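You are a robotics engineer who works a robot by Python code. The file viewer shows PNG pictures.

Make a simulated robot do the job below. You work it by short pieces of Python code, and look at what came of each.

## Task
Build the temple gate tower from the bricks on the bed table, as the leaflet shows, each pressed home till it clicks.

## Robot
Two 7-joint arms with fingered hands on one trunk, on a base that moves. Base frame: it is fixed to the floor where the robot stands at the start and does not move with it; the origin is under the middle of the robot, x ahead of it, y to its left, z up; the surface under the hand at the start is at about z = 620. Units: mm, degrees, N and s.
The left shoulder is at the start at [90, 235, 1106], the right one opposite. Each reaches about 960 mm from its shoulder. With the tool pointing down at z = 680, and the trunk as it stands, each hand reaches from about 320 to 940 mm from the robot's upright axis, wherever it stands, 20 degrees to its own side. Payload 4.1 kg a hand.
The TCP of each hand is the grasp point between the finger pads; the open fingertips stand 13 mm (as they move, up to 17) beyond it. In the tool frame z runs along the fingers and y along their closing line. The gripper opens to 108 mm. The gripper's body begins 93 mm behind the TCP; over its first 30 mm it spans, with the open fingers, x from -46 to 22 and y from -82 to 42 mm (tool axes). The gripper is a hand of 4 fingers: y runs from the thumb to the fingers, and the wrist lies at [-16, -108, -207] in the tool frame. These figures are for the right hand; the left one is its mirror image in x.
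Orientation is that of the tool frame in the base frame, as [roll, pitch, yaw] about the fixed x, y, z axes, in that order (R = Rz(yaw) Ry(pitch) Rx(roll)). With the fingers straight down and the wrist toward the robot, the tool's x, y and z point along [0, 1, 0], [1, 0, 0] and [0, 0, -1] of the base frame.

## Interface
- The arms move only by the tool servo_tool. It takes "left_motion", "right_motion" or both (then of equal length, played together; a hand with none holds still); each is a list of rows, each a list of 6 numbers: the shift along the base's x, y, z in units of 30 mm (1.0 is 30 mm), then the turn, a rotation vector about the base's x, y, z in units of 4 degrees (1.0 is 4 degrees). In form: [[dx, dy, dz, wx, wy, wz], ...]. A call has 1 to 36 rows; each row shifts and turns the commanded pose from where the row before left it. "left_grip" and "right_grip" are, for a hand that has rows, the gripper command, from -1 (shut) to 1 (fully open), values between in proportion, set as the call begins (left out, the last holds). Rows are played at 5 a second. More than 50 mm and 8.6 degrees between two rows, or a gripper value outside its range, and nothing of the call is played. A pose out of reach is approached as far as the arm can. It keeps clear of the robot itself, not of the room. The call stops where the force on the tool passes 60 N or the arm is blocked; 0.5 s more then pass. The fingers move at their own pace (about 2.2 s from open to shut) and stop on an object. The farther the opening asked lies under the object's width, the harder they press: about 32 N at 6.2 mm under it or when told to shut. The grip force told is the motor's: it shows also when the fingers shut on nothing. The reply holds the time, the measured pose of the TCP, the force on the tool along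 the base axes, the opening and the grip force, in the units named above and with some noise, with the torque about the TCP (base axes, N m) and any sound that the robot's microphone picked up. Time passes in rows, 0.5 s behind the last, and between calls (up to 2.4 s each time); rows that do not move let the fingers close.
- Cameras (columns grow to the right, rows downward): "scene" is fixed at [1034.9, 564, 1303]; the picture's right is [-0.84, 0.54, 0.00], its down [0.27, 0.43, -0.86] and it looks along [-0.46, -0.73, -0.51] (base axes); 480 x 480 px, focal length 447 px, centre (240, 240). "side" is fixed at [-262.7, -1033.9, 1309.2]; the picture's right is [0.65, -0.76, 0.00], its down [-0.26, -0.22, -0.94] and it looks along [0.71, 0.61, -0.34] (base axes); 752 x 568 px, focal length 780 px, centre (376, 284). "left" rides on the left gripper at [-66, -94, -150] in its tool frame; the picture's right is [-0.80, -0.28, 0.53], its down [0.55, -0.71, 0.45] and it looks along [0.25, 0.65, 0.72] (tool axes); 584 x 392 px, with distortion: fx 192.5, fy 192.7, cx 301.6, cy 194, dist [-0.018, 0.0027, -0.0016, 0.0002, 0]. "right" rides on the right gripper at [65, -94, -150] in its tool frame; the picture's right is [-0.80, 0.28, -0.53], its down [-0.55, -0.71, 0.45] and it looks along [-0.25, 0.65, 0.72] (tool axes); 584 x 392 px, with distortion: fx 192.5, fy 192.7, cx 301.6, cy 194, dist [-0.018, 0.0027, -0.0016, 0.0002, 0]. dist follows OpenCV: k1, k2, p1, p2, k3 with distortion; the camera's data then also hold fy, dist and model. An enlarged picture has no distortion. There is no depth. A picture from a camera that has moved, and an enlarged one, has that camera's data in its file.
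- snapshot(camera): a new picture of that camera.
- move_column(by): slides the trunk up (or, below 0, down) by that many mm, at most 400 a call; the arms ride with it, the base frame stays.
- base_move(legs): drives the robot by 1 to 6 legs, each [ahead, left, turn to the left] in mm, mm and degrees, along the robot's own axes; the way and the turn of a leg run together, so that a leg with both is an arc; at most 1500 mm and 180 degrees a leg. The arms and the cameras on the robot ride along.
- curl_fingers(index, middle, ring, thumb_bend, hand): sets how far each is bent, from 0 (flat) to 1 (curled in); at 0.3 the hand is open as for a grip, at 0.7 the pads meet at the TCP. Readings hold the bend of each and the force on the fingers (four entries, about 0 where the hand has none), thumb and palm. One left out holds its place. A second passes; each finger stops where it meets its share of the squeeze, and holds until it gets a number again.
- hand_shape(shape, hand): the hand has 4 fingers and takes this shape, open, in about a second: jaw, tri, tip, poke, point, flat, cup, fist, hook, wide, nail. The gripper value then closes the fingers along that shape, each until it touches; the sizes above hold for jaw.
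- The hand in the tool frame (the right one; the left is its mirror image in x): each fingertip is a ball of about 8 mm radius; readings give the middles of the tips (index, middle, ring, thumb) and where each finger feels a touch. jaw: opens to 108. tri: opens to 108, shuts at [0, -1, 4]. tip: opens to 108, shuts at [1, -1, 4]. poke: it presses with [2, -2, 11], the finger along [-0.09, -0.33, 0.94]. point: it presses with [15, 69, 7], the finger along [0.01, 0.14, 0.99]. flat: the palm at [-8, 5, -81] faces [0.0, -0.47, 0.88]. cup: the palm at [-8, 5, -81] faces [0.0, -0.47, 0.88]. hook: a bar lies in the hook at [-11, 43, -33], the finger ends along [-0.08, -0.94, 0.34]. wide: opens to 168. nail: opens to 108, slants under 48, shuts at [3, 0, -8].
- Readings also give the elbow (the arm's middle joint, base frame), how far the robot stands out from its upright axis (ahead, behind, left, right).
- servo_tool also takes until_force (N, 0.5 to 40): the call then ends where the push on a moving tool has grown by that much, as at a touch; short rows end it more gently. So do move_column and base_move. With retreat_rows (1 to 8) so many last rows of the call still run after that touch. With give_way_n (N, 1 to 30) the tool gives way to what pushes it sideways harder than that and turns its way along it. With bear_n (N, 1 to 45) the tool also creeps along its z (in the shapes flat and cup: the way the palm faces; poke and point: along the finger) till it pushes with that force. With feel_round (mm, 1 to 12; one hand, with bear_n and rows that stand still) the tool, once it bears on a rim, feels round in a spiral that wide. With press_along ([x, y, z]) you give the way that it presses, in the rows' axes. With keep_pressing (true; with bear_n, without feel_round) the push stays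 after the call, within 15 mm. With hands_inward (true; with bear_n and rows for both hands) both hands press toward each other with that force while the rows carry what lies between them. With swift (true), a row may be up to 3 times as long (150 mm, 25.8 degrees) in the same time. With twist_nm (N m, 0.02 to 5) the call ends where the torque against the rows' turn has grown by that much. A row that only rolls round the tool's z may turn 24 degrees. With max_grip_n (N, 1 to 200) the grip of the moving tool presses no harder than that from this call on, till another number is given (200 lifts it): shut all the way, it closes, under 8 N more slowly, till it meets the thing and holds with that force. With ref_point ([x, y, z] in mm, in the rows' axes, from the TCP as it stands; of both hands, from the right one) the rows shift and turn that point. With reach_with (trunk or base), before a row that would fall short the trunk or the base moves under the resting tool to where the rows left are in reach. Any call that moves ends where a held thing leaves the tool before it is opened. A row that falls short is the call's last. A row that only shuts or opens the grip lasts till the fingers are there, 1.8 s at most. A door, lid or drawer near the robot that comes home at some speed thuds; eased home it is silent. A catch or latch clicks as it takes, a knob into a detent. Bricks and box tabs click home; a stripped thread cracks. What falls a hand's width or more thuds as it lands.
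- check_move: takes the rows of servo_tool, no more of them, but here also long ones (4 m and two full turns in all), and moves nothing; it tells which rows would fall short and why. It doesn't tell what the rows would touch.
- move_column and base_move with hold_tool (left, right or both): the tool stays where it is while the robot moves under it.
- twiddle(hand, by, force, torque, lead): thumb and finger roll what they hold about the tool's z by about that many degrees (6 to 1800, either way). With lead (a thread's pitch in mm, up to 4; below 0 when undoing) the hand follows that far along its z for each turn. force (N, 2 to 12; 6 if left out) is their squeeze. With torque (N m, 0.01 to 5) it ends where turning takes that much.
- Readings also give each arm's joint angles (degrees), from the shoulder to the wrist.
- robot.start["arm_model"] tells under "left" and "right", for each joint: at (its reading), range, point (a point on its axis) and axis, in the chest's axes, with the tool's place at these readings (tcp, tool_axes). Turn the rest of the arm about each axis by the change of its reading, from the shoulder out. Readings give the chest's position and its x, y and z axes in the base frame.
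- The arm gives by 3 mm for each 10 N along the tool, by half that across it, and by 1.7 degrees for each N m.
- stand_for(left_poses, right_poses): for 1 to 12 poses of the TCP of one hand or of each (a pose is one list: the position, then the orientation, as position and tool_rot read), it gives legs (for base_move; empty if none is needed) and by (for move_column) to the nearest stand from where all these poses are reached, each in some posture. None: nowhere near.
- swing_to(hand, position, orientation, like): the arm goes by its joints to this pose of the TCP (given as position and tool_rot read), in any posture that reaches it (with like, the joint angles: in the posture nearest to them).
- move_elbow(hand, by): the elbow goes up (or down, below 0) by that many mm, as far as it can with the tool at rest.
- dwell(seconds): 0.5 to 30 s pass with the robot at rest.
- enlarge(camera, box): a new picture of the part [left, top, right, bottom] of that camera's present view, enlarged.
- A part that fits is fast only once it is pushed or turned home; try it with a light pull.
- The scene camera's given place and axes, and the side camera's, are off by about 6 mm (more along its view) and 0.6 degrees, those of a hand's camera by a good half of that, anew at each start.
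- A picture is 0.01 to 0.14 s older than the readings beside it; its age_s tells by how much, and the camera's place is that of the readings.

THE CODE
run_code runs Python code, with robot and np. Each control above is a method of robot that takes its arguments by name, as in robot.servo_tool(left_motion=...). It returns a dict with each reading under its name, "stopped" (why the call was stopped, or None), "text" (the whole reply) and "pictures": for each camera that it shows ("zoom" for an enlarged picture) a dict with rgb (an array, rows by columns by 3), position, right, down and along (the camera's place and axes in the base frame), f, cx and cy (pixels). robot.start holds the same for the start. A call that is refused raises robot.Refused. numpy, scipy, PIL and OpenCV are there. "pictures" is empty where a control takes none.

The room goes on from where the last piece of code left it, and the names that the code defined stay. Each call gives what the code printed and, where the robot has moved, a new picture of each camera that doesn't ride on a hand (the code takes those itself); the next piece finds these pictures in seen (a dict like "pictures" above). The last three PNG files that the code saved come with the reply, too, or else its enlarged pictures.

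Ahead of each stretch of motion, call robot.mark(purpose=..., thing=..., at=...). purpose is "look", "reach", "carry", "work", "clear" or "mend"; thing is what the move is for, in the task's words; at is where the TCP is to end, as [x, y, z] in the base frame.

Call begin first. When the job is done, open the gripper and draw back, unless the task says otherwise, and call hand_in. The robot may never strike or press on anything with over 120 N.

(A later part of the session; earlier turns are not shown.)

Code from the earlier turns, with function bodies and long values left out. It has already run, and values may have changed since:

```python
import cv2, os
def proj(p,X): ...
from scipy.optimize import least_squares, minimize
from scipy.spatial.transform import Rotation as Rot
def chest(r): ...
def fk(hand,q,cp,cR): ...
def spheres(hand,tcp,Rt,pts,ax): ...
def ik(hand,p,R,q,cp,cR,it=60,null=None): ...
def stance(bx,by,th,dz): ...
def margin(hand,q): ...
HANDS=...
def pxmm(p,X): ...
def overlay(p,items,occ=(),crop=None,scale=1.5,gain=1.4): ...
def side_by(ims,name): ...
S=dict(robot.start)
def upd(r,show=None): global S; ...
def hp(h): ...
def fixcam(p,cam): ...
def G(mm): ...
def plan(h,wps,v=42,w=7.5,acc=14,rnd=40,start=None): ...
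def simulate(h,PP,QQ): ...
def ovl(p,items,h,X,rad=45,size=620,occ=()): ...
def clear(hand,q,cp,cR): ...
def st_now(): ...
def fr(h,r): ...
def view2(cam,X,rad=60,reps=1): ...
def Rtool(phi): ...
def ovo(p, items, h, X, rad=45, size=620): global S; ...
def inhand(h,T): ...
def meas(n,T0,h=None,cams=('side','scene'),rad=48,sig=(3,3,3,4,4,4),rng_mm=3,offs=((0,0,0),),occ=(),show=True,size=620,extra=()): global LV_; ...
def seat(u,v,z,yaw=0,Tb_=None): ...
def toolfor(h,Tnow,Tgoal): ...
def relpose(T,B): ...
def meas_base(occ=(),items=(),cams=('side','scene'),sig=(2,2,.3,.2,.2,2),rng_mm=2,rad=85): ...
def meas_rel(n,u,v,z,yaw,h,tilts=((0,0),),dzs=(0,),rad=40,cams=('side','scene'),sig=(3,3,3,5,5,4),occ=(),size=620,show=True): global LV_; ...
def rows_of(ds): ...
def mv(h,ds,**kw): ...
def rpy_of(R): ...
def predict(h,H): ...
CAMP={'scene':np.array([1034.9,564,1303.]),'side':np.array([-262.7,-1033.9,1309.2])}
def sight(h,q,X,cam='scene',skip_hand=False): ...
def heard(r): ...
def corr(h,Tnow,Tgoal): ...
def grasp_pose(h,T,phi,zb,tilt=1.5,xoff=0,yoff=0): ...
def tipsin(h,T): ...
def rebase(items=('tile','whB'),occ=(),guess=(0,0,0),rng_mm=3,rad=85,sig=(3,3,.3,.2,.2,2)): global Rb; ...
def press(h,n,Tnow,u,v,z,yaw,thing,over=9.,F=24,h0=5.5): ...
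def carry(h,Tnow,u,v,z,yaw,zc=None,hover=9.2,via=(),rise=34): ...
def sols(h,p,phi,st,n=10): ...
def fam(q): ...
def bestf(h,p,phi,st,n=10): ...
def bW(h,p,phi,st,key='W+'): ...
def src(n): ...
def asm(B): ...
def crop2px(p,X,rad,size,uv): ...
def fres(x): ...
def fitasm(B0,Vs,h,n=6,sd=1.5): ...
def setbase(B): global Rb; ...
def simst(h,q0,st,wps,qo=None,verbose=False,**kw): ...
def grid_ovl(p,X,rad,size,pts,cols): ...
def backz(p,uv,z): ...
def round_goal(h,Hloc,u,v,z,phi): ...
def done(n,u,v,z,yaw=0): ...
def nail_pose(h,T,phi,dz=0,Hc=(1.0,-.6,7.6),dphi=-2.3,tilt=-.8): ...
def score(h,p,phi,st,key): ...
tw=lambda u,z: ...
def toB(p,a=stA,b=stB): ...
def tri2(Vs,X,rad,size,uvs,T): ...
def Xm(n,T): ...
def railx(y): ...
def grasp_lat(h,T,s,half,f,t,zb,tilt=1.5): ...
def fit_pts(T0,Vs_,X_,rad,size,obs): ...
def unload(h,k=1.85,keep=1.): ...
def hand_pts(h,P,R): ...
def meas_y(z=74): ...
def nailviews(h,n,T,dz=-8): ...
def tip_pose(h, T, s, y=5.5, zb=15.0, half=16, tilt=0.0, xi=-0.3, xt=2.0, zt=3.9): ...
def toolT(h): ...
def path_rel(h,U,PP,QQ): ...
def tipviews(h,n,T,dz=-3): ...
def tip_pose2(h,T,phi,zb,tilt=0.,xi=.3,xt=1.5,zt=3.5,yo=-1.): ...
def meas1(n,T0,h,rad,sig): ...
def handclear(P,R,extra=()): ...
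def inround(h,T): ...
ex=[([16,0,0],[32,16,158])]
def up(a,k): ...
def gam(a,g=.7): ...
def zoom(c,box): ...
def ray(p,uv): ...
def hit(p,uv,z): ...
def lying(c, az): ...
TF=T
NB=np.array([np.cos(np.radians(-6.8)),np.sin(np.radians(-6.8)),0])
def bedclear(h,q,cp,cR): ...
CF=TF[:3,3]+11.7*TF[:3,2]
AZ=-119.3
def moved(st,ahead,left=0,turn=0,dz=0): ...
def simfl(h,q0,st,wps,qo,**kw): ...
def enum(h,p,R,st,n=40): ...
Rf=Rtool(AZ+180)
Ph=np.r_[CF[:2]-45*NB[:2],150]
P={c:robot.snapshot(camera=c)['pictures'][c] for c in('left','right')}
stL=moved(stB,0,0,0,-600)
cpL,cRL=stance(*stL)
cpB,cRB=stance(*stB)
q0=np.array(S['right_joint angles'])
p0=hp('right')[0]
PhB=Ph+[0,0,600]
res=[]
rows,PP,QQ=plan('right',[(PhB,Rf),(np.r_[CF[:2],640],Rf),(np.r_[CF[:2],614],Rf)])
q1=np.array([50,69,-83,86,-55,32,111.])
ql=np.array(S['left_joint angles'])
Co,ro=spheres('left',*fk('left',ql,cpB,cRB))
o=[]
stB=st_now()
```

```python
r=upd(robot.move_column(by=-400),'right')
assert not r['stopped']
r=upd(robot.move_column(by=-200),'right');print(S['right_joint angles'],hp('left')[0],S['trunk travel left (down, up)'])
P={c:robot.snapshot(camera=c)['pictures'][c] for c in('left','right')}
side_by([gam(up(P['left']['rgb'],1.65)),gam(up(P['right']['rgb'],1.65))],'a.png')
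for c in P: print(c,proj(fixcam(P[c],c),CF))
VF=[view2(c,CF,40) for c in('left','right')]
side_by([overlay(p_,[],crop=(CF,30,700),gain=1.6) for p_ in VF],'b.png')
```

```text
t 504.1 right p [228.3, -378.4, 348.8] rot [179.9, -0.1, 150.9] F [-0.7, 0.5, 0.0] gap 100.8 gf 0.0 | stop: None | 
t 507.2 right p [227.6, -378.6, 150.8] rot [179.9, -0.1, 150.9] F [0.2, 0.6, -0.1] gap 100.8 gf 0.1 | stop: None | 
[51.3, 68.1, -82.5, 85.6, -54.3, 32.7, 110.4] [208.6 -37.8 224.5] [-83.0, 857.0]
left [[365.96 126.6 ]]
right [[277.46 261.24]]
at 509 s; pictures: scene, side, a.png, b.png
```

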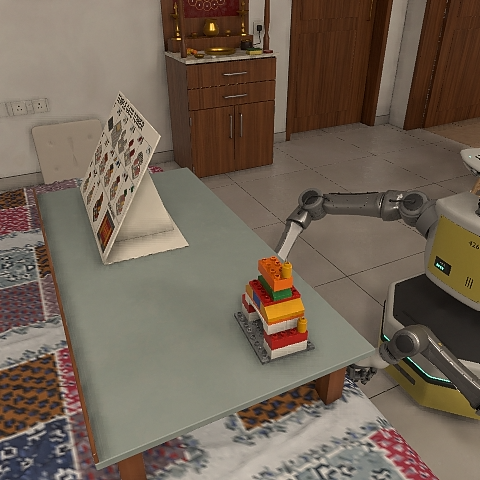

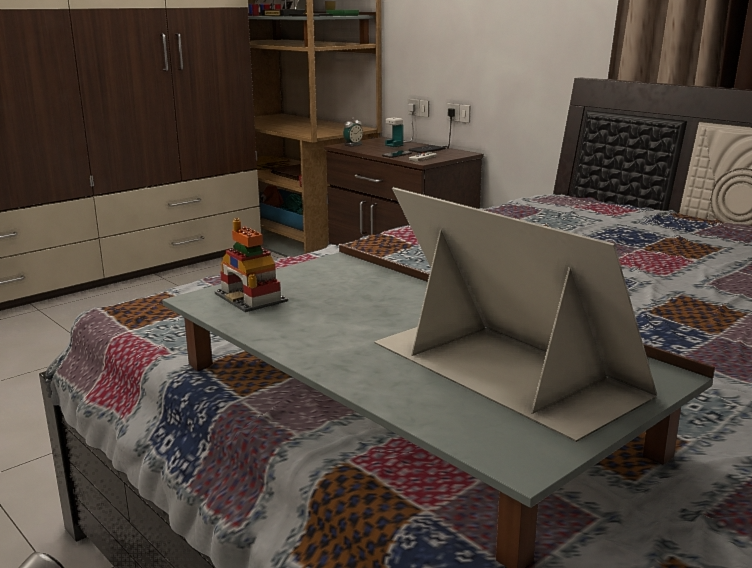

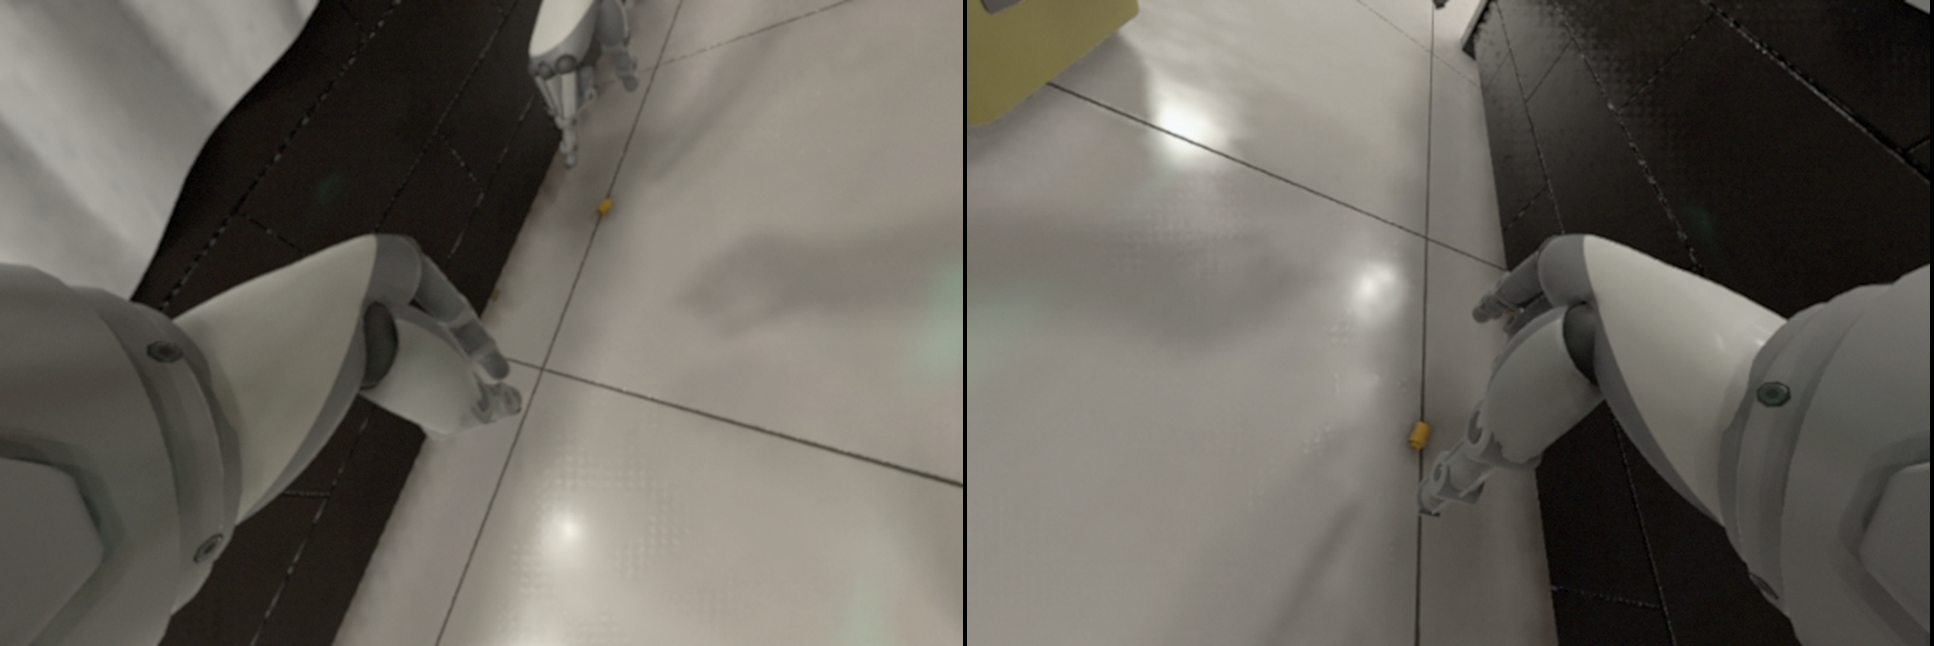

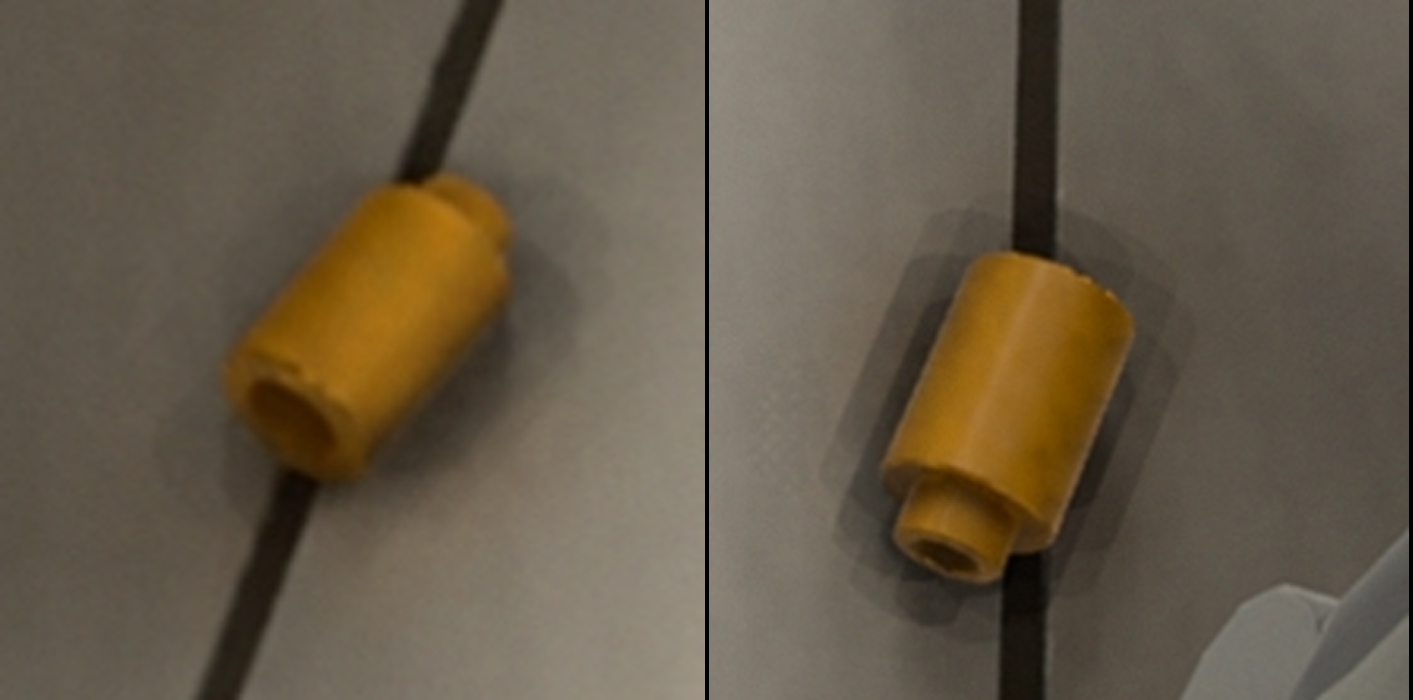

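```python
from scipy import ndimage as ndi
def ymask(p):
    a=p['rgb'].astype(float);a=ndi.gaussian_filter(a,(.8,.8,0));s=a.sum(2)+1e-6
    return (a[...,0]-a[...,2])/s
def sil(p,T,n=48):
    th=np.linspace(0,2*np.pi,n,endpoint=False);ring=lambda r,z:np.c_[r*np.cos(th),r*np.sin(th),np.full(n,z)]
    H=[]
    for r_,z0,z1 in((7.9,0,19.2),(4.6,19.2,23.4)):
        uv=proj(p,np.vstack([ring(r_,z0),ring(r_,z1)])@T[:3,:3].T+T[:3,3]);H.append(cv2.convexHull(uv.astype('float32'))[:,0].astype(float))
    o=[]
    for i,Hh in enumerate(H):
        Q=np.vstack([Hh,Hh[:1]]);L=np.r_[0,np.cumsum(np.linalg.norm(np.diff(Q,axis=0),axis=1))];s=np.linspace(0,L[-1],(90,40)[i],endpoint=False)
        pts=np.c_[np.interp(s,L,Q[:,0]),np.interp(s,L,Q[:,1])]
        o.append([q for q in pts if cv2.pointPolygonTest(H[1-i].astype('float32'),tuple(map(float,q)),True)<-.3])
    return np.array(o[0]+o[1])
def sdf(p,X,thr=.26):
    m=ymask(p)>thr;lab,n=ndi.label(m);u,v=proj(p,X)[0]
    if n>1:
        cs=np.array(ndi.center_of_mass(m,lab,range(1,n+1)));sz=ndi.sum(m,lab,range(1,n+1));k=np.argmax(sz/(1+(np.hypot(cs[:,0]-v,cs[:,1]-u)/(12*pxmm(p,X)))**4));m=lab==k+1
    m=ndi.binary_fill_holes(m);return (ndi.distance_transform_edt(~m)-ndi.distance_transform_edt(m)+np.where(m,.5,-.5))/pxmm(p,X)
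def fitlying(Vs,c,az,freez=False,thr=.26,z=None):
    Ds=[sdf(p,np.array(c),thr) for p in Vs];z=c[2] if z is None else z
    def cost(x):
        T=lying([x[0],x[1],x[3] if freez else z],x[2]);t=0
        for p,D in zip(Vs,Ds):
            uv=sil(p,T);d=ndi.map_coordinates(D,[uv[:,1],uv[:,0]],order=1,mode='nearest');t+=np.mean(np.log1p((d/.4)**2))
        return t
    from scipy.optimize import minimize
    x0=np.array([c[0],c[1],az]+([c[2]] if freez else []));b=None
    for k in range(3):
        s=minimize(cost,x0,method='Nelder-Mead',options=dict(initial_simplex=np.vstack([x0,x0+np.eye(len(x0))*(3,1,.4)[k]]),xatol=.02,fatol=1e-4));x0=s.x
    x=s.x;return np.array([x[0],x[1],x[3] if freez else z]),x[2],s.fun/len(Vs)
def showsil(p,T,X,rad=25,size=640,h=None,gain=1.5):
    im=ovo(p,[],h,X,rad,size) if h else overlay(p,[],crop=(X,rad,size),gain=gain)
    u,v=proj(p,X)[0];s=rad*pxmm(p,X);x0,y0=int(u-s),int(v-s);sc=size/(int(v+s)-y0)
    for u,v in (sil(p,T)-[x0,y0]+.5)*sc-.5: cv2.circle(im,(int(round(u)),int(round(v))),1,(0,255,255),-1)
    return im
c0=TF[:3,3]+9.6*TF[:3,2];c0[2]=7.9
ims=[]
for p_ in VF:
    c,az,f_=fitlying([p_],c0,AZ);print(p_['cam'],c.round(1),round(az,1),round(f_,2));ims.append(showsil(p_,lying(c,az),c))
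c,az,f_=fitlying(VF,c0,AZ,True);print('both',c.round(1),round(az,1),round(f_,2))
side_by(ims,'a.png')
```

```text
left [ 273.  -385.9    7.9] -119.1 0.5
right [ 268.3 -387.1    7.9] -121.5 0.75
both [ 273.6 -387.7    6.1] -119.1 2.11
at 509 s; pictures: a.png
```

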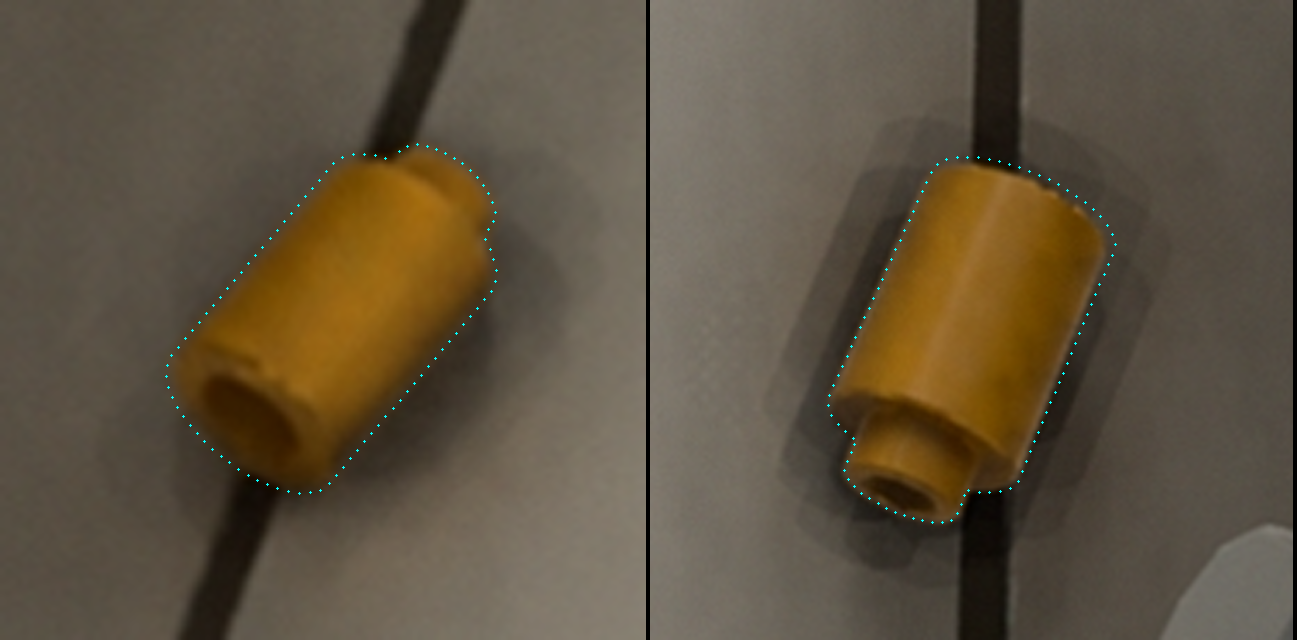

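```python
def sil(p,T,n=48,RR=7.65):
    th=np.linspace(0,2*np.pi,n,endpoint=False);ring=lambda r,z:np.c_[r*np.cos(th),r*np.sin(th),np.full(n,z)]
    H=[]
    for r_,z0,z1 in((RR,0.15,19.05),(4.55,19.2,23.25)):
        uv=proj(p,np.vstack([ring(r_,z0),ring(r_,z1)])@T[:3,:3].T+T[:3,3]);H.append(cv2.convexHull(uv.astype('float32'))[:,0].astype(float))
    o=[]
    for i,Hh in enumerate(H):
        Q=np.vstack([Hh,Hh[:1]]);L=np.r_[0,np.cumsum(np.linalg.norm(np.diff(Q,axis=0),axis=1))];s=np.linspace(0,L[-1],(90,40)[i],endpoint=False)
        pts=np.c_[np.interp(s,L,Q[:,0]),np.interp(s,L,Q[:,1])]
        o.append([q for q in pts if cv2.pointPolygonTest(H[1-i].astype('float32'),tuple(map(float,q)),True)<-.3])
    return np.array(o[0]+o[1])
def gofl(h,wps,grip=None,opts={},**kw):
    rows,PP,QQ=plan(h,wps,**kw);cp,cR=chest(S);q=np.array(S[h+'_joint angles']);bc=[]
    for p,R in zip(PP,QQ): q,ok=ik(h,p,R,q,cp,cR);bc.append(bedclear(h,q,cp,cR))
    c=robot.check_move(**{h+'_motion':rows.tolist()})['text'];print('bed',round(min(bc)),len(rows),c[:30].replace('\n',' '))
    assert min(bc)>20 and c.startswith('every row')
    a={h+'_motion':rows.tolist(),**opts}
    if grip is not None: a[h+'_grip']=G(grip)
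    r=upd(robot.servo_tool(**a),h);print('   err',PP[-1]-hp(h)[0],S[h+'_joint angles']);return r
h='right';AZ=-120.3;cL=np.array([269.5,-386.8,7.8]);ax=np.array([np.cos(np.radians(AZ)),np.sin(np.radians(AZ)),0])
Rg=Rtool(AZ+180-1.5);Pg=np.r_[(cL+2.1*ax)[:2],41]
robot.mark(purpose='mend',thing='round yellow brick',at=[float(Pg[0]),float(Pg[1]),14.])
r=gofl(h,[(Pg+[-6,0,45],Rg),(Pg,Rg)],grip=44,v=30,acc=10);fr(h,r)
VF=[view2(c_,cL+[0,0,14],48) for c_ in('left','right')];ims=[]
for p_ in VF:
    c,az,f_=fitlying([p_],cL,AZ);print(p_['cam'],c.round(1),round(az,1),round(f_,2))
    im=ovl(p_,[],h,cL+[0,0,14],44,800);ims.append(im)
side_by(ims,'a.png')
```

```text
bed 45 7 every row is in reach right fi
t 510.8 right p [268.6, -389.0, 40.4] rot [-179.6, -0.1, 147.8] F [-0.4, 0.0, -0.3] gap 42.7 gf 0.1 | stop: None | right joints allow a turn about the tool's z of: [30.0, -80.0]
   err [-0.16  0.39  0.6 ] [44.2, 53.5, -79.3, 63.2, -48.4, 33.5, 97.2]
   tips [[-0.5, 28.6, 5.6], [-8.7, -4.7, -51.1], [-26.7, -6.9, -60.3], [-1.5, -29.5, 3.6]] ff [0.1, 0.1, 0.0, 0.1, 0.1, 0.0] touch None M [0.01, 0.0, 0.02] bend [0.54, 0.93, 0.95, 0.54]
left [ 273.1 -385.8    7.8] -119.8 0.3
right [ 267.5 -387.4    7.8] -120.1 0.43
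at 511 s; pictures: scene, side, a.png
```

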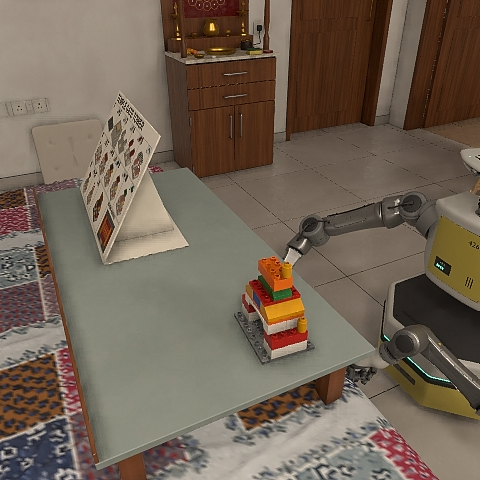

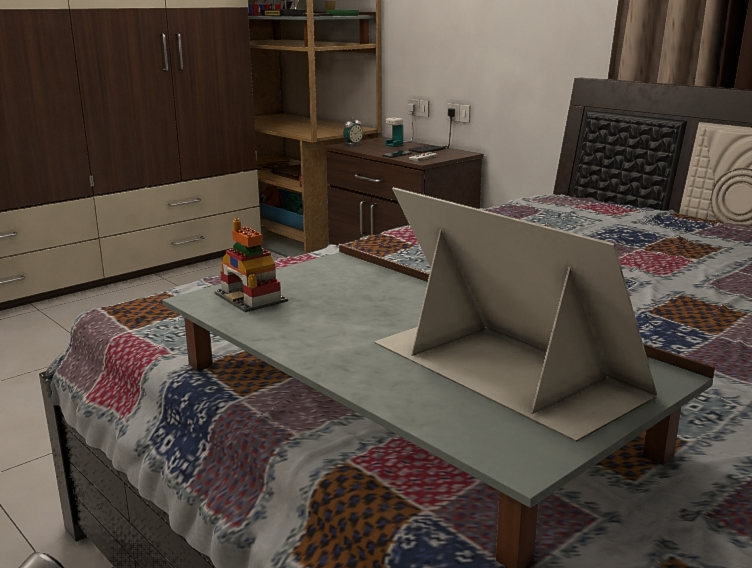

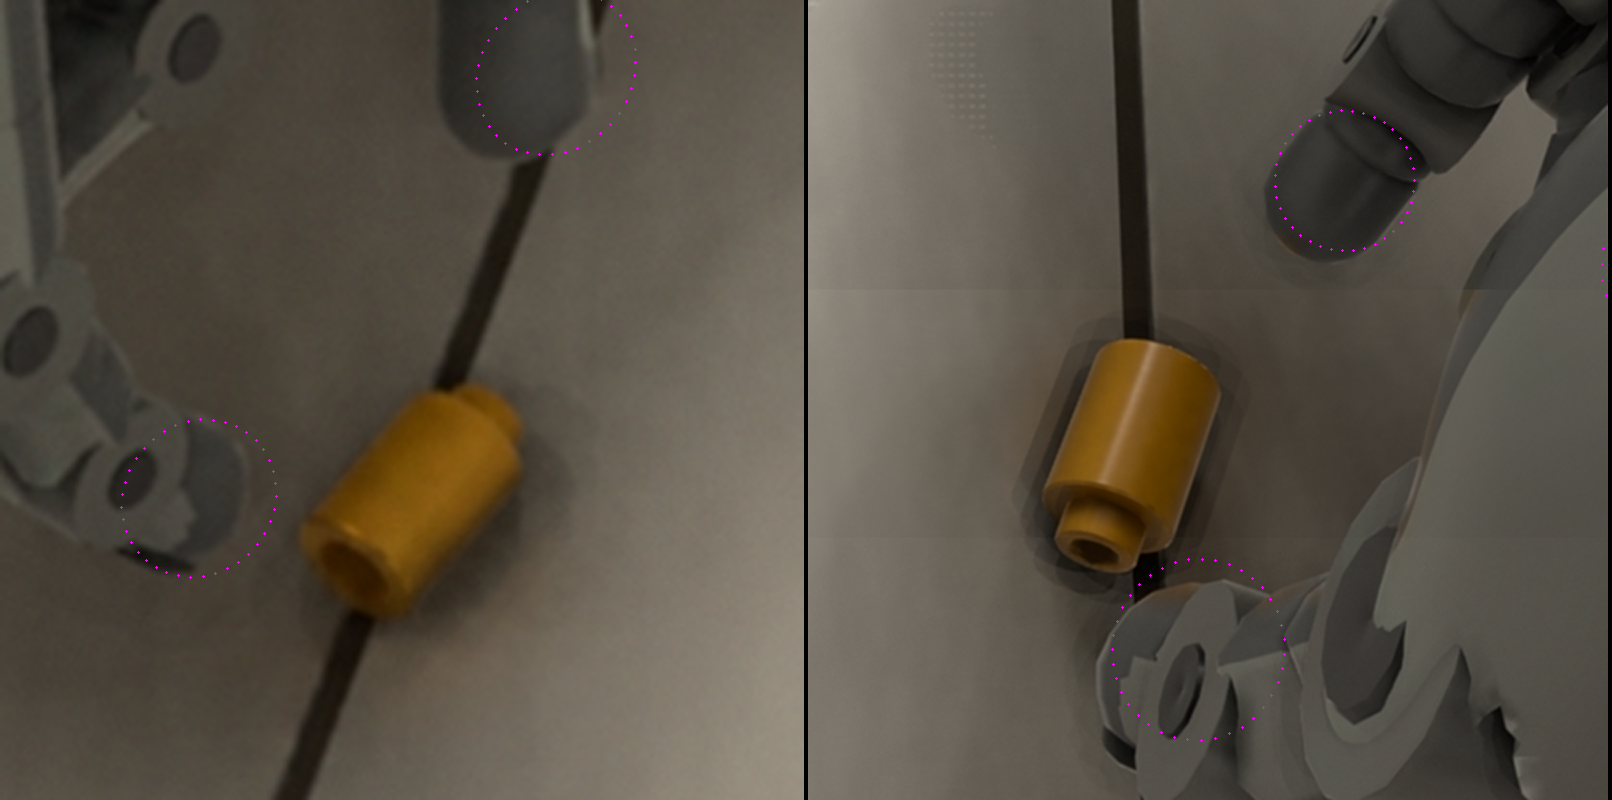

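```python
def tri_px(Vs,px,X):
    f=lambda Y: np.concatenate([(proj(p,Y)[0]-q)/pxmm(p,X) for p,q in zip(Vs,px)]);s=least_squares(f,X);return s.x,s.fun
def relfloor(VF,Xc,rad,size,idx,thb):
    cs=[fitlying([p_],cL,AZ) for p_ in VF]
    C,res=tri_px(VF,[proj(p_,c_[0])[0] for p_,c_ in zip(VF,cs)],cL);print('round',C.round(1),res.round(1),[round(c_[1],1) for c_ in cs])
    p,R=hp('right');o=[]
    for nm,pair in(('index',idx),('thumb',thb)):
        Y,res=tri_px(VF,[crop2px(p_,Xc,rad,size,uv) for p_,uv in zip(VF,pair)],cL)
        a=np.array([np.cos(np.radians(AZ)),np.sin(np.radians(AZ)),0]);B=np.c_[np.cross([0,0,1],-a),-a,[0,0,1]]
        o.append((Y-C-2.1*a)@B);print(nm,'from the middle of the round (tool x side, toward index, up)',o[-1].round(1),res.round(1))
    return np.array(o),B
o,B=relfloor(VF,cL+[0,0,14],44,800,((180,488),(524,197)),((515,82),(379,672)));print(B.round(2),hp(h)[1].round(2))
```

```text
round [ 271.7 -386.7    5.4] [ 2.2  0.8  2.4 -0.1] [np.float64(-119.8), np.float64(-120.1)]
index from the middle of the round (tool x side, toward index, up) [-1.5 26.2 28.3] [ 1.7  0.8  2.  -0.1]
thumb from the middle of the round (tool x side, toward index, up) [ -2.3 -31.1  28.3] [ 2.8  1.   2.5 -0.2]
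[[-0.86  0.5   0.  ]
 [ 0.5   0.86  0.  ]
 [ 0.   -0.    1.  ]] [[-0.85  0.53 -0.01]
 [ 0.53  0.85 -0.  ]
 [ 0.   -0.01 -1.  ]]
at 511 s; pictures: none, as the robot has not moved
```

```python
d=B@np.array([.7,2.8,0])
r=mv(h,[(d[0]*.6,d[1]*.6,-4),(d[0]*.4,d[1]*.4,-5),(0,0,-5),(0,0,-5),(0,0,-4),(0,0,-2.5),(0,0,-2),(0,0,-2),(0,0,-1.5)],until_force=4);fr(h,r)
Xc=cL+[0,0,4]
VF=[view2(c_,Xc,46) for c_ in('left','right')]
side_by([gam(ovl(p_,[],h,Xc,42,800),.8) for p_ in VF],'a.png')
```

```text
t 513.2 right p [270.5, -386.3, 13.5] rot [-179.7, 0.0, 147.8] F [-0.4, -0.7, 1.1] gap 42.3 gf 0.1 | stop: stopped in row 9 (right hand): the force on the tool changed by as much as was asked; the commanded pose now lies on the row's line, as far along as the tool got | right joints allow a turn about the tool's z of: [30.0, -60.0] stopped in row 9 (right hand): the force on the tool changed by as much as was asked; the commanded pose now lies on the row's line, as far along as the tool got
   tips [[-0.5, 28.6, 5.6], [-8.7, -4.7, -51.1], [-26.7, -6.9, -60.3], [-2.9, -30.0, 3.0]] ff [1.1, 0.1, 0.0, 0.0, 0.0, 0.0] touch [[2.6, 30.9, 12.5], None, None, None] M [0.04, 0.03, 0.04] bend [0.54, 0.93, 0.95, 0.54]
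at 513 s; pictures: scene, side, a.png
```

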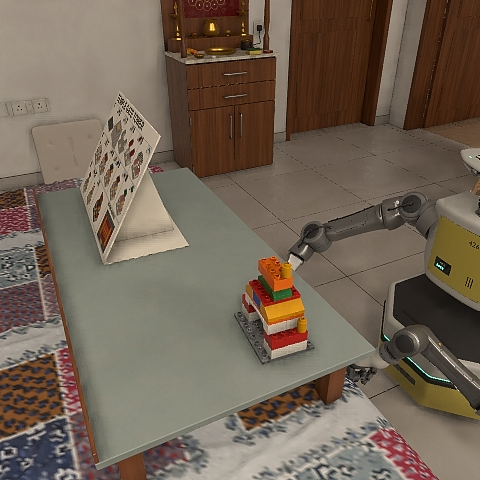

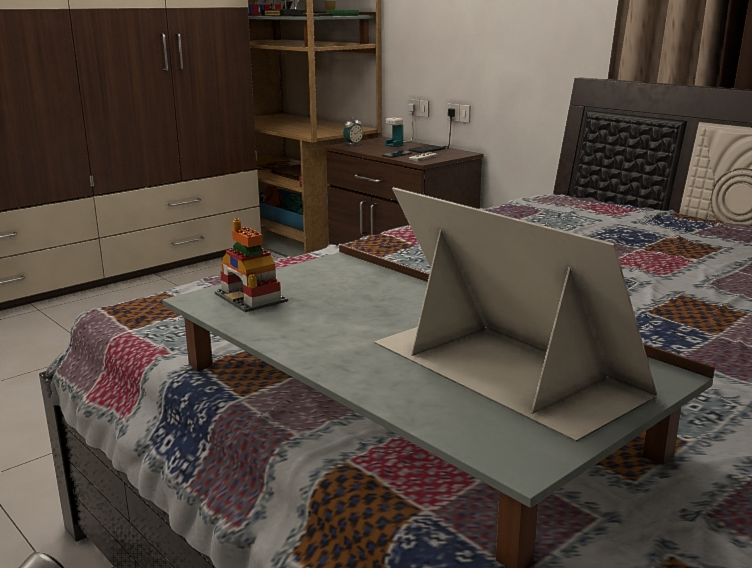

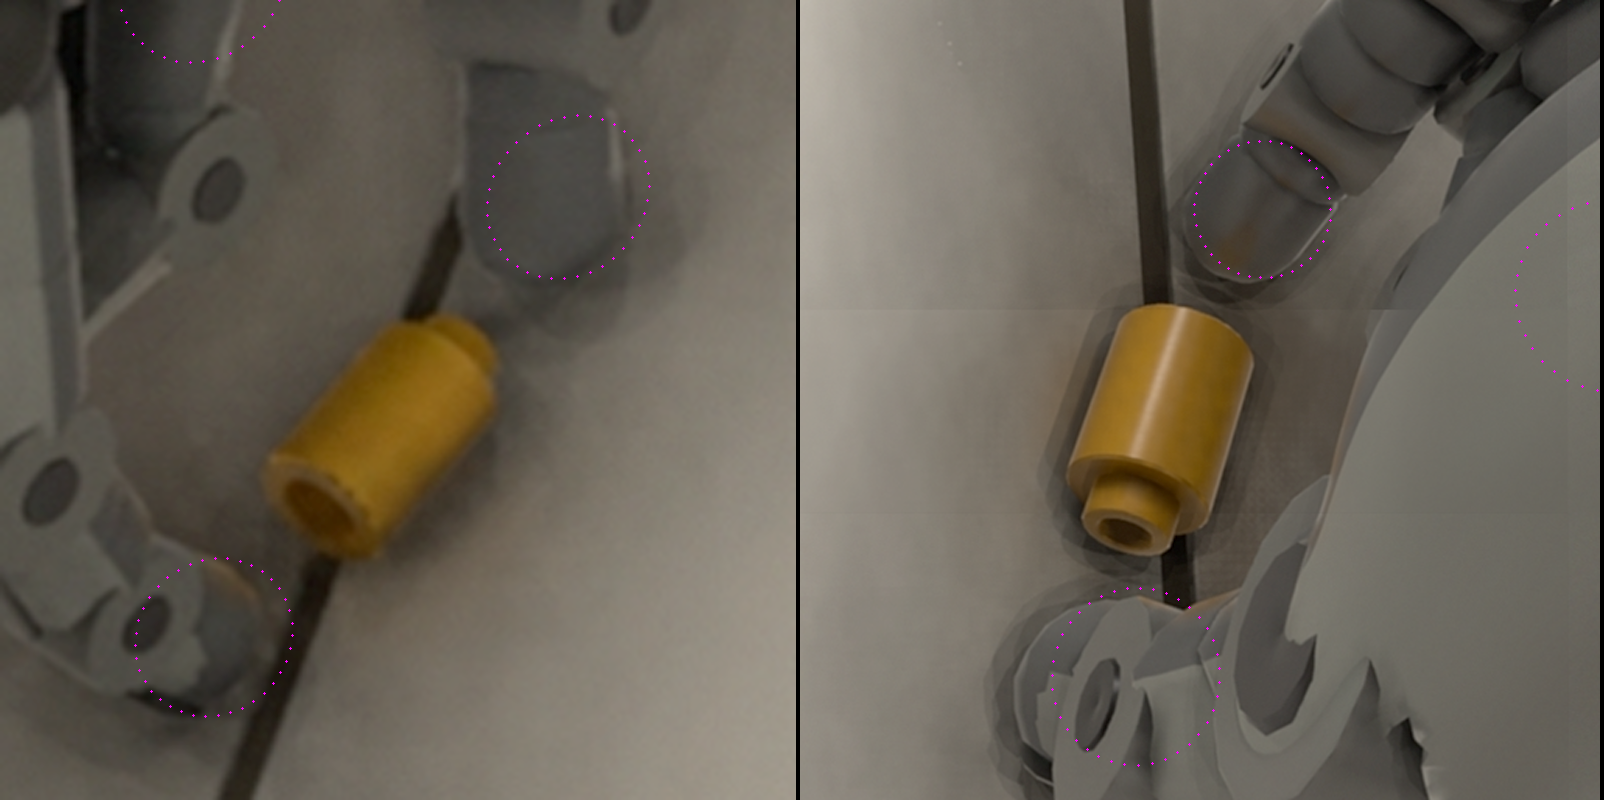

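```python
o,B=relfloor(VF,Xc,42,800,((197,627),(450,218)),((541,204),(298,686)))
```

```text
round [ 271.4 -386.5    5.7] [ 2.1  0.9  2.4 -0.1] [np.float64(-119.7), np.float64(-119.1)]
index from the middle of the round (tool x side, toward index, up) [-1.6 29.8  1.7] [ 1.4  0.7  1.7 -0.1]
thumb from the middle of the round (tool x side, toward index, up) [ -1.8 -28.4   2. ] [ 3.   1.2  3.  -0.1]
at 513 s; pictures: none, as the robot has not moved
```

```python
d=B@np.array([.6,0,0])
r=mv(h,[(d[0],d[1],0)]+[(0,0,0)]*7,right_grip=G(10),max_grip_n=6);fr(h,r)
VF=[view2(c_,Xc,36) for c_ in('left','right')]
side_by([gam(ovl(p_,[],h,Xc,32,800),.8) for p_ in VF],'a.png')
```

```text
t 516.0 right p [269.7, -385.0, 12.9] rot [-179.6, 0.0, 147.8] F [-0.3, -0.1, -0.3] gap 21.2 gf 6.3 | stop: None | right joints allow a turn about the tool's z of: [30.0, -60.0]
   tips [[1.2, 15.7, 3.7], [-9.5, -3.1, -64.0], [-27.1, -4.8, -70.1], [-0.3, -18.0, 3.0]] ff [5.3, 0.0, 0.0, 0.0, 4.8, 0.1] touch [[-0.5, 11.7, 4.0], None, None, [0.1, -10.5, 2.9]] M [-0.03, -0.02, 0.01] bend [0.63, 1.0, 1.0, 0.63]
at 516 s; pictures: scene, side, a.png
```

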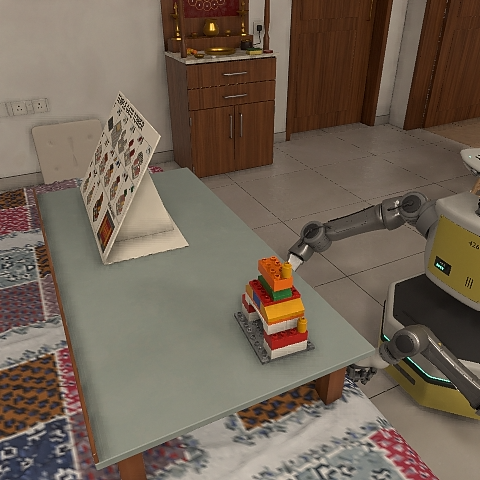

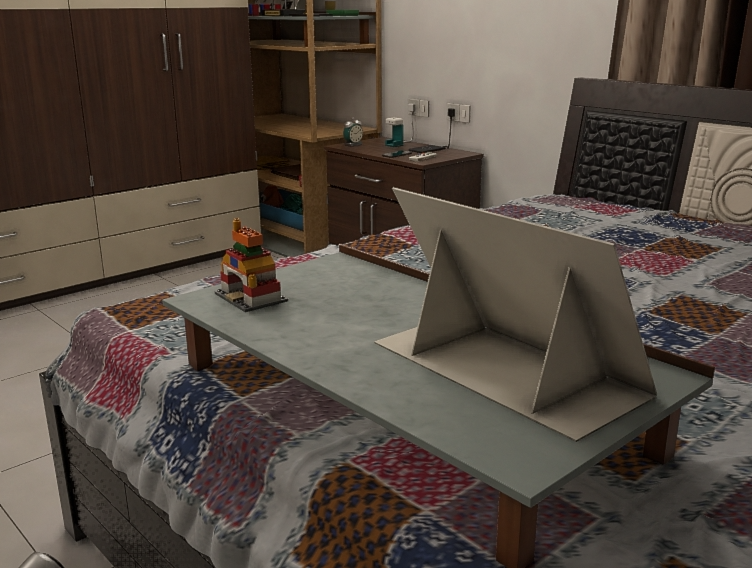

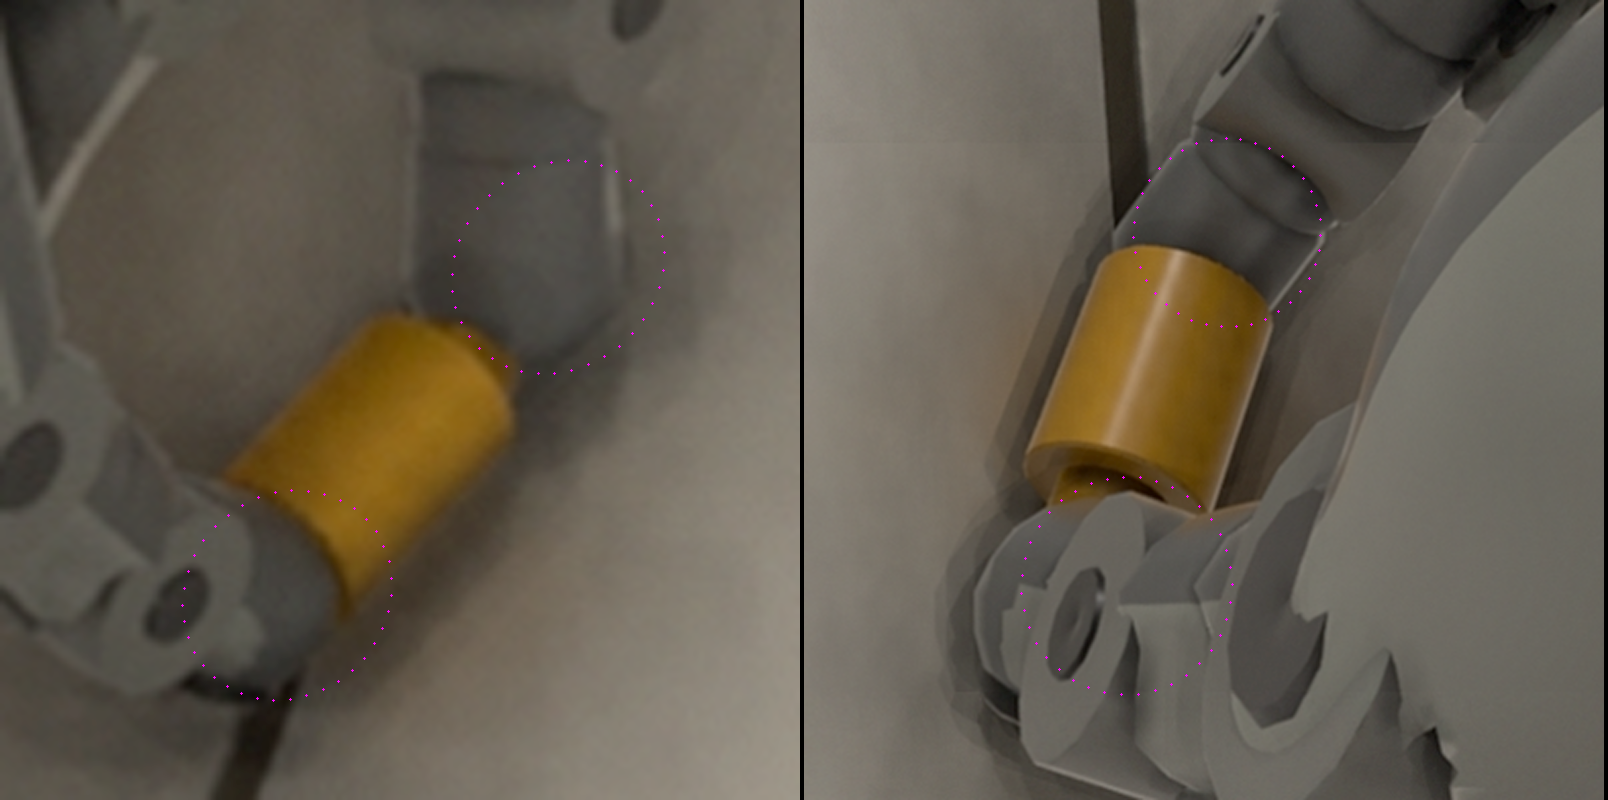

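```python
def incam(h,box=None):
    p=robot.snapshot(camera=h)['pictures'][h];b=fixcam(p,h);b['dist']=None;u,v=proj(b,hp(h)[0]+hp(h)[1][:,2]*5)[0]
    return zoom(h,box or [round(u)-48,round(v)-32,round(u)+48,round(v)+32])['rgb']
BOXR=[242,182,338,246]
p=robot.snapshot(camera=h)['pictures'][h];b=fixcam(p,h);b['dist']=None;u,v=proj(b,hp(h)[0]+hp(h)[1][:,2]*5)[0];BOXR=[round(u)-48,round(v)-32,round(u)+48,round(v)+32]
I0=incam(h,BOXR)
robot.mark(purpose='mend',thing='round yellow brick',at=[float(a) for a in hp(h)[0]+[-6,0,22]])
r=mv(h,[(0,0,4),(-1,0,8),(-5,0,10)]);fr(h,r)
I1=incam(h,BOXR);side_by([gam(up(I0,1.4)),gam(up(I1,1.4))],'a.png')
def ycen(I):
    m=ymask({'rgb':I})>.26;return np.array(ndi.center_of_mass(m)).round(1),int(m.sum())
print(ycen(I0),ycen(I1))
```

```text
t 517.1 right p [263.5, -384.7, 36.9] rot [-179.7, 0.1, 147.9] F [0.4, 0.0, -0.3] gap 21.2 gf 5.8 | stop: None | right joints allow a turn about the tool's z of: [30.0, -90.0]
   tips [[1.2, 15.7, 3.7], [-9.5, -3.1, -64.0], [-27.1, -4.8, -70.1], [-0.3, -18.0, 3.0]] ff [5.2, 0.0, 0.0, 0.0, 4.8, 0.0] touch [[-0.6, 11.6, 4.0], None, None, [0.0, -11.5, 3.7]] M [0.01, 0.01, -0.01] bend [0.63, 1.0, 1.0, 0.63]
(array([186.9, 282.9]), 9934) (array([187.1, 281.7]), 10383)
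at 517 s; pictures: scene, side, a.png
```

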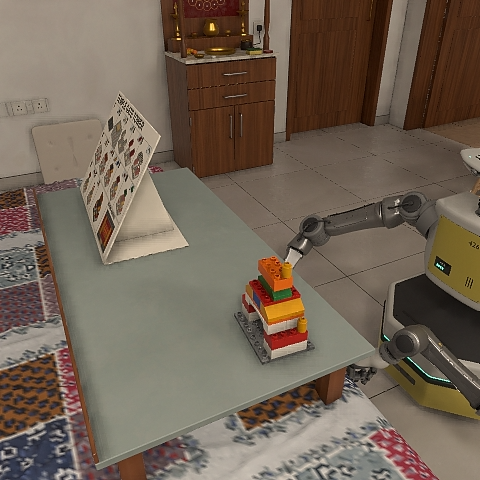

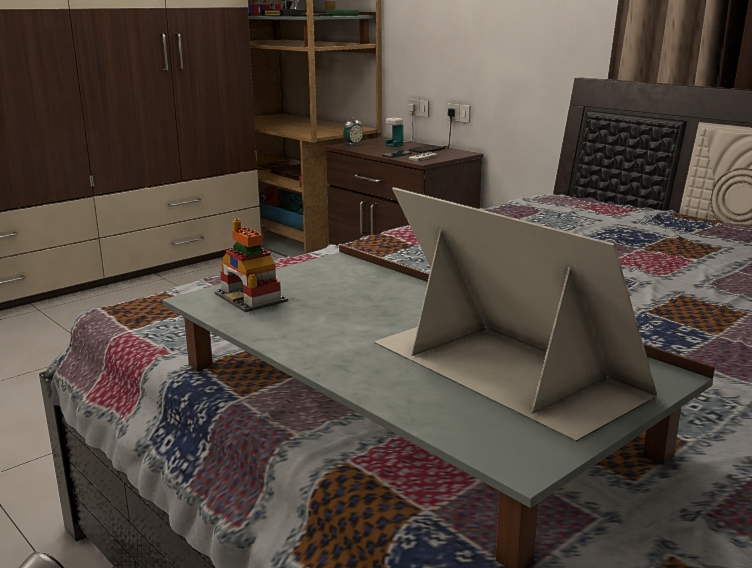

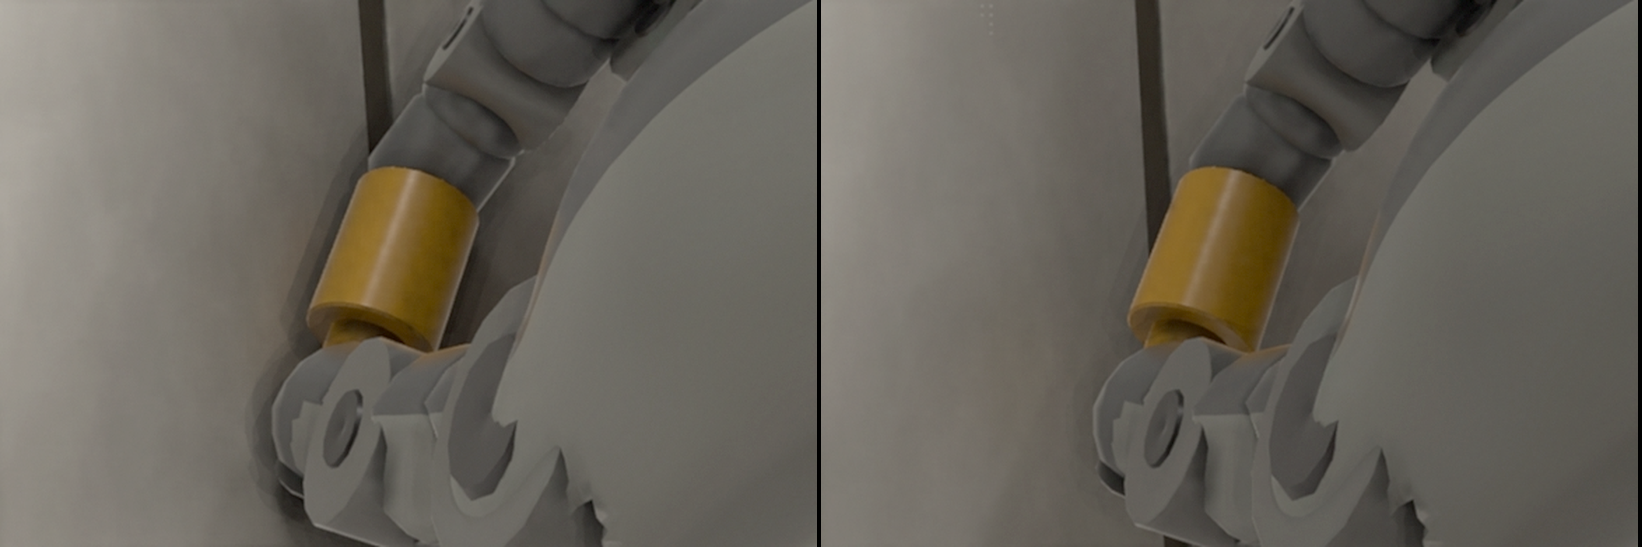

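```python
def Rlean(phi,a):
    # a>0: the left hand leans toward its +x (ring) side
    R=Rtool(phi);ax_=np.cross([0,0,1.],R[:,0]);return Rot.from_rotvec(np.radians(a)*ax_).as_matrix()@R
print(Rlean(-90,40)[:,2].round(2),Rtool(-90)[:,0].round(2))
stA=(68.0,-74.5,-6.8,83.7);cpA,cRA=stance(*stA)
def handtab(P,R):
    C=HANDS[:,:3]*[-1,1,1]@R.T+P;return (C[:,2]-HANDS[:,3]-762).min()
def sight2(h,q,X,cam,cp,cR):
    C,r=spheres(h,*fk(h,q,cp,cR));a=CAMP[cam];d=X-a;t=np.clip((C-a)@d/(d@d),0,1);return round((np.linalg.norm(C-a-t[:,None]*d,axis=1)-r).min())
qL0=np.array(S['left_joint angles'],float)
def evalT(xy,phi,a0,verbose=False):
    q=qL0.copy();tcp,Rt,_,_=fk('left',q,cpA,cRA);a1=a0+90*(1 if a0<0 else -1)
    P0=np.r_[xy,773.];P1=np.r_[xy,781.]
    rows,PP,QQ=plan('left',[(P0+[0,0,50],Rlean(phi,a0)),(P0,Rlean(phi,a0)),(P0+[0,0,20],Rlean(phi,a0*.8)),(P1+[0,0,10],Rlean(phi,a1)),(P1,Rlean(phi,a1)),(P1+[0,0,1],Rlean(phi,0))],start=(tcp,Rt),w=10,rnd=2)
    o=[];sg={}
    for p,R in zip(PP,QQ):
        q,ok=ik('left',p,R,q,cpA,cRA,it=30);o.append((ok,clear('left',q,cpA,cRA),margin('left',q),handclear(p,R,ex).min(),handtab(p,R)))
        for nm,Pk,ak in(('pick',P0,a0),('stand',P1,a1)):
            e=np.linalg.norm(p-Pk)+np.degrees(Rot.from_matrix(R@Rlean(phi,ak).T).magnitude())
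            if nm not in sg or e<sg[nm][0]: sg[nm]=(e,[sight2('left',q,np.r_[xy,770],c_,cpA,cRA) for c_ in('side','scene')],q.round().astype(int).tolist())
    o=np.array(o,float);return (bool(o[:,0].all()),*o[:,1:].min(0).round().astype(int).tolist(),sg['pick'][1:],sg['stand'][1:])
for xy in[(720,-130),(760,-100),(680,-130)]:
    for phi in(-110,-95,-75,-55):
        for a0 in(-50,40):
            print(xy,phi,a0,evalT(np.array(xy,float),phi,a0))
```

```text
[-0.64 -0.   -0.77] [1. 0. 0.]
(720, -130) -110 -50 (False, -26, 2, 18, 42, ([32, 62], [45, 42, -74, 103, 24, -21, -27]), ([60, 70], [79, -2, -41, 4, 91, -104, -78]))
(720, -130) -110 40 (False, -31, 2, 19, 35, ([97, 214], [87, -12, -44, 10, 90, -104, -97]), ([35, 63], [29, 27, -42, 105, 47, -50, -66]))
(720, -130) -95 -50 (False, 19, 2, 65, 41, ([21, 63], [39, 37, -70, 103, 4, -35, -8]), ([91, 83], [80, -1, -34, 4, 91, -94, -72]))
(720, -130) -95 40 (False, 35, 2, 63, 44, ([53, 22], [62, 11, -33, 38, 91, -100, -45]), ([370, 656], [168, -21, -35, 4, 162, -113, -170]))
(720, -130) -75 -50 (True, 33, 14, 95, 38, ([12, 61], [41, 30, -73, 101, -10, -55, 13]), ([65, 2], [62, 25, -58, 55, 114, -70, -31]))
(720, -130) -75 40 (True, 24, 14, 72, 36, ([63, -1], [59, 19, -44, 47, 105, -80, -32]), ([22, 65], [40, 30, -69, 103, -3, -56, 9]))
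(720, -130) -55 -50 (True, 10, 14, 71, 44, ([22, 63], [46, 24, -77, 97, -8, -76, 29]), ([65, -9], [49, 31, -48, 78, 91, -57, -1]))
(720, -130) -55 40 (True, 1, 14, 61, 40, ([64, -15], [47, 28, -42, 76, 90, -62, -3]), ([28, 66], [46, 25, -76, 99, -5, -75, 29]))
(760, -100) -110 -50 (False, -48, 2, -22, 42, ([32, 62], [48, 45, -76, 98, 35, -15, -35]), ([62, 100], [69, 9, -42, 38, 91, -106, -68]))
(760, -100) -110 40 (False, -33, 2, -13, 35, ([65, 170], [69, 13, -53, 64, 92, -109, -73]), ([35, 60], [32, 30, -40, 99, 56, -48, -72]))
(760, -100) -95 -50 (False, -25, 2, 19, 41, ([22, 62], [40, 39, -68, 99, 11, -29, -13]), ([174, 356], [103, -17, -33, 4, 90, -98, -118]))
(760, -100) -95 40 (False, -13, 2, 19, 44, ([104, 90], [39, 30, -32, 96, 94, -102, -11]), ([606, 680], [168, 21, 3, 4, 162, -113, -170]))
(760, -100) -75 -50 (True, 16, 14, 75, 38, ([13, 61], [40, 33, -69, 97, -7, -49, 10]), ([65, 2], [66, 17, -46, 30, 107, -82, -44]))
(760, -100) -75 40 (False, 9, 14, 61, 36, ([57, -6], [65, 12, -27, 24, 90, -89, -44]), ([23, 65], [30, 23, -51, 99, 3, -53, -15]))
(760, -100) -55 -50 (True, 19, 14, 77, 44, ([23, 63], [46, 27, -74, 94, -7, -69, 26]), ([65, -13], [53, 30, -48, 67, 98, -60, -11]))
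(760, -100) -55 40 (True, 9, 14, 53, 36, ([62, -24], [51, 26, -40, 62, 96, -66, -14]), ([29, 66], [46, 28, -73, 95, -3, -69, 26]))
(680, -130) -110 -50 (False, 1, 2, 47, 42, ([32, 63], [41, 43, -73, 109, 17, -25, -23]), ([59, 52], [73, 1, -38, 13, 90, -102, -69]))
(680, -130) -110 40 (False, -25, 2, 44, 35, ([78, 94], [80, -5, -39, 4, 89, -103, -79]), ([395, 630], [168, -21, -20, 4, 162, -113, -170]))
(680, -130) -95 -50 (True, 37, 14, 85, 41, ([21, 63], [37, 37, -71, 109, -1, -39, -5]), ([64, 36], [70, 20, -72, 46, 128, -80, -49]))
(680, -130) -95 40 (True, 31, 14, 79, 44, ([69, 41], [64, 14, -48, 39, 108, -93, -45]), ([26, 65], [32, 34, -62, 111, 11, -44, -19]))
(680, -130) -75 -50 (True, 24, 14, 79, 38, ([11, 61], [39, 31, -76, 107, -13, -60, 15]), ([65, -1], [58, 30, -59, 71, 111, -64, -23]))
(680, -130) -75 40 (True, 10, 14, 70, 36, ([64, -6], [52, 24, -45, 65, 103, -75, -22]), ([21, 65], [37, 30, -71, 108, -6, -61, 10]))
(680, -130) -55 -50 (True, -11, 14, 50, 44, ([21, 63], [44, 24, -80, 103, -10, -81, 30]), ([65, -6], [45, 33, -49, 89, 86, -55, 6]))
(680, -130) -55 40 (True, -10, 14, 46, 40, ([64, -13], [42, 30, -43, 87, 86, -60, 4]), ([27, 66], [44, 25, -78, 104, -8, -80, 30]))
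at 517 s; pictures: none, as the robot has not moved
```

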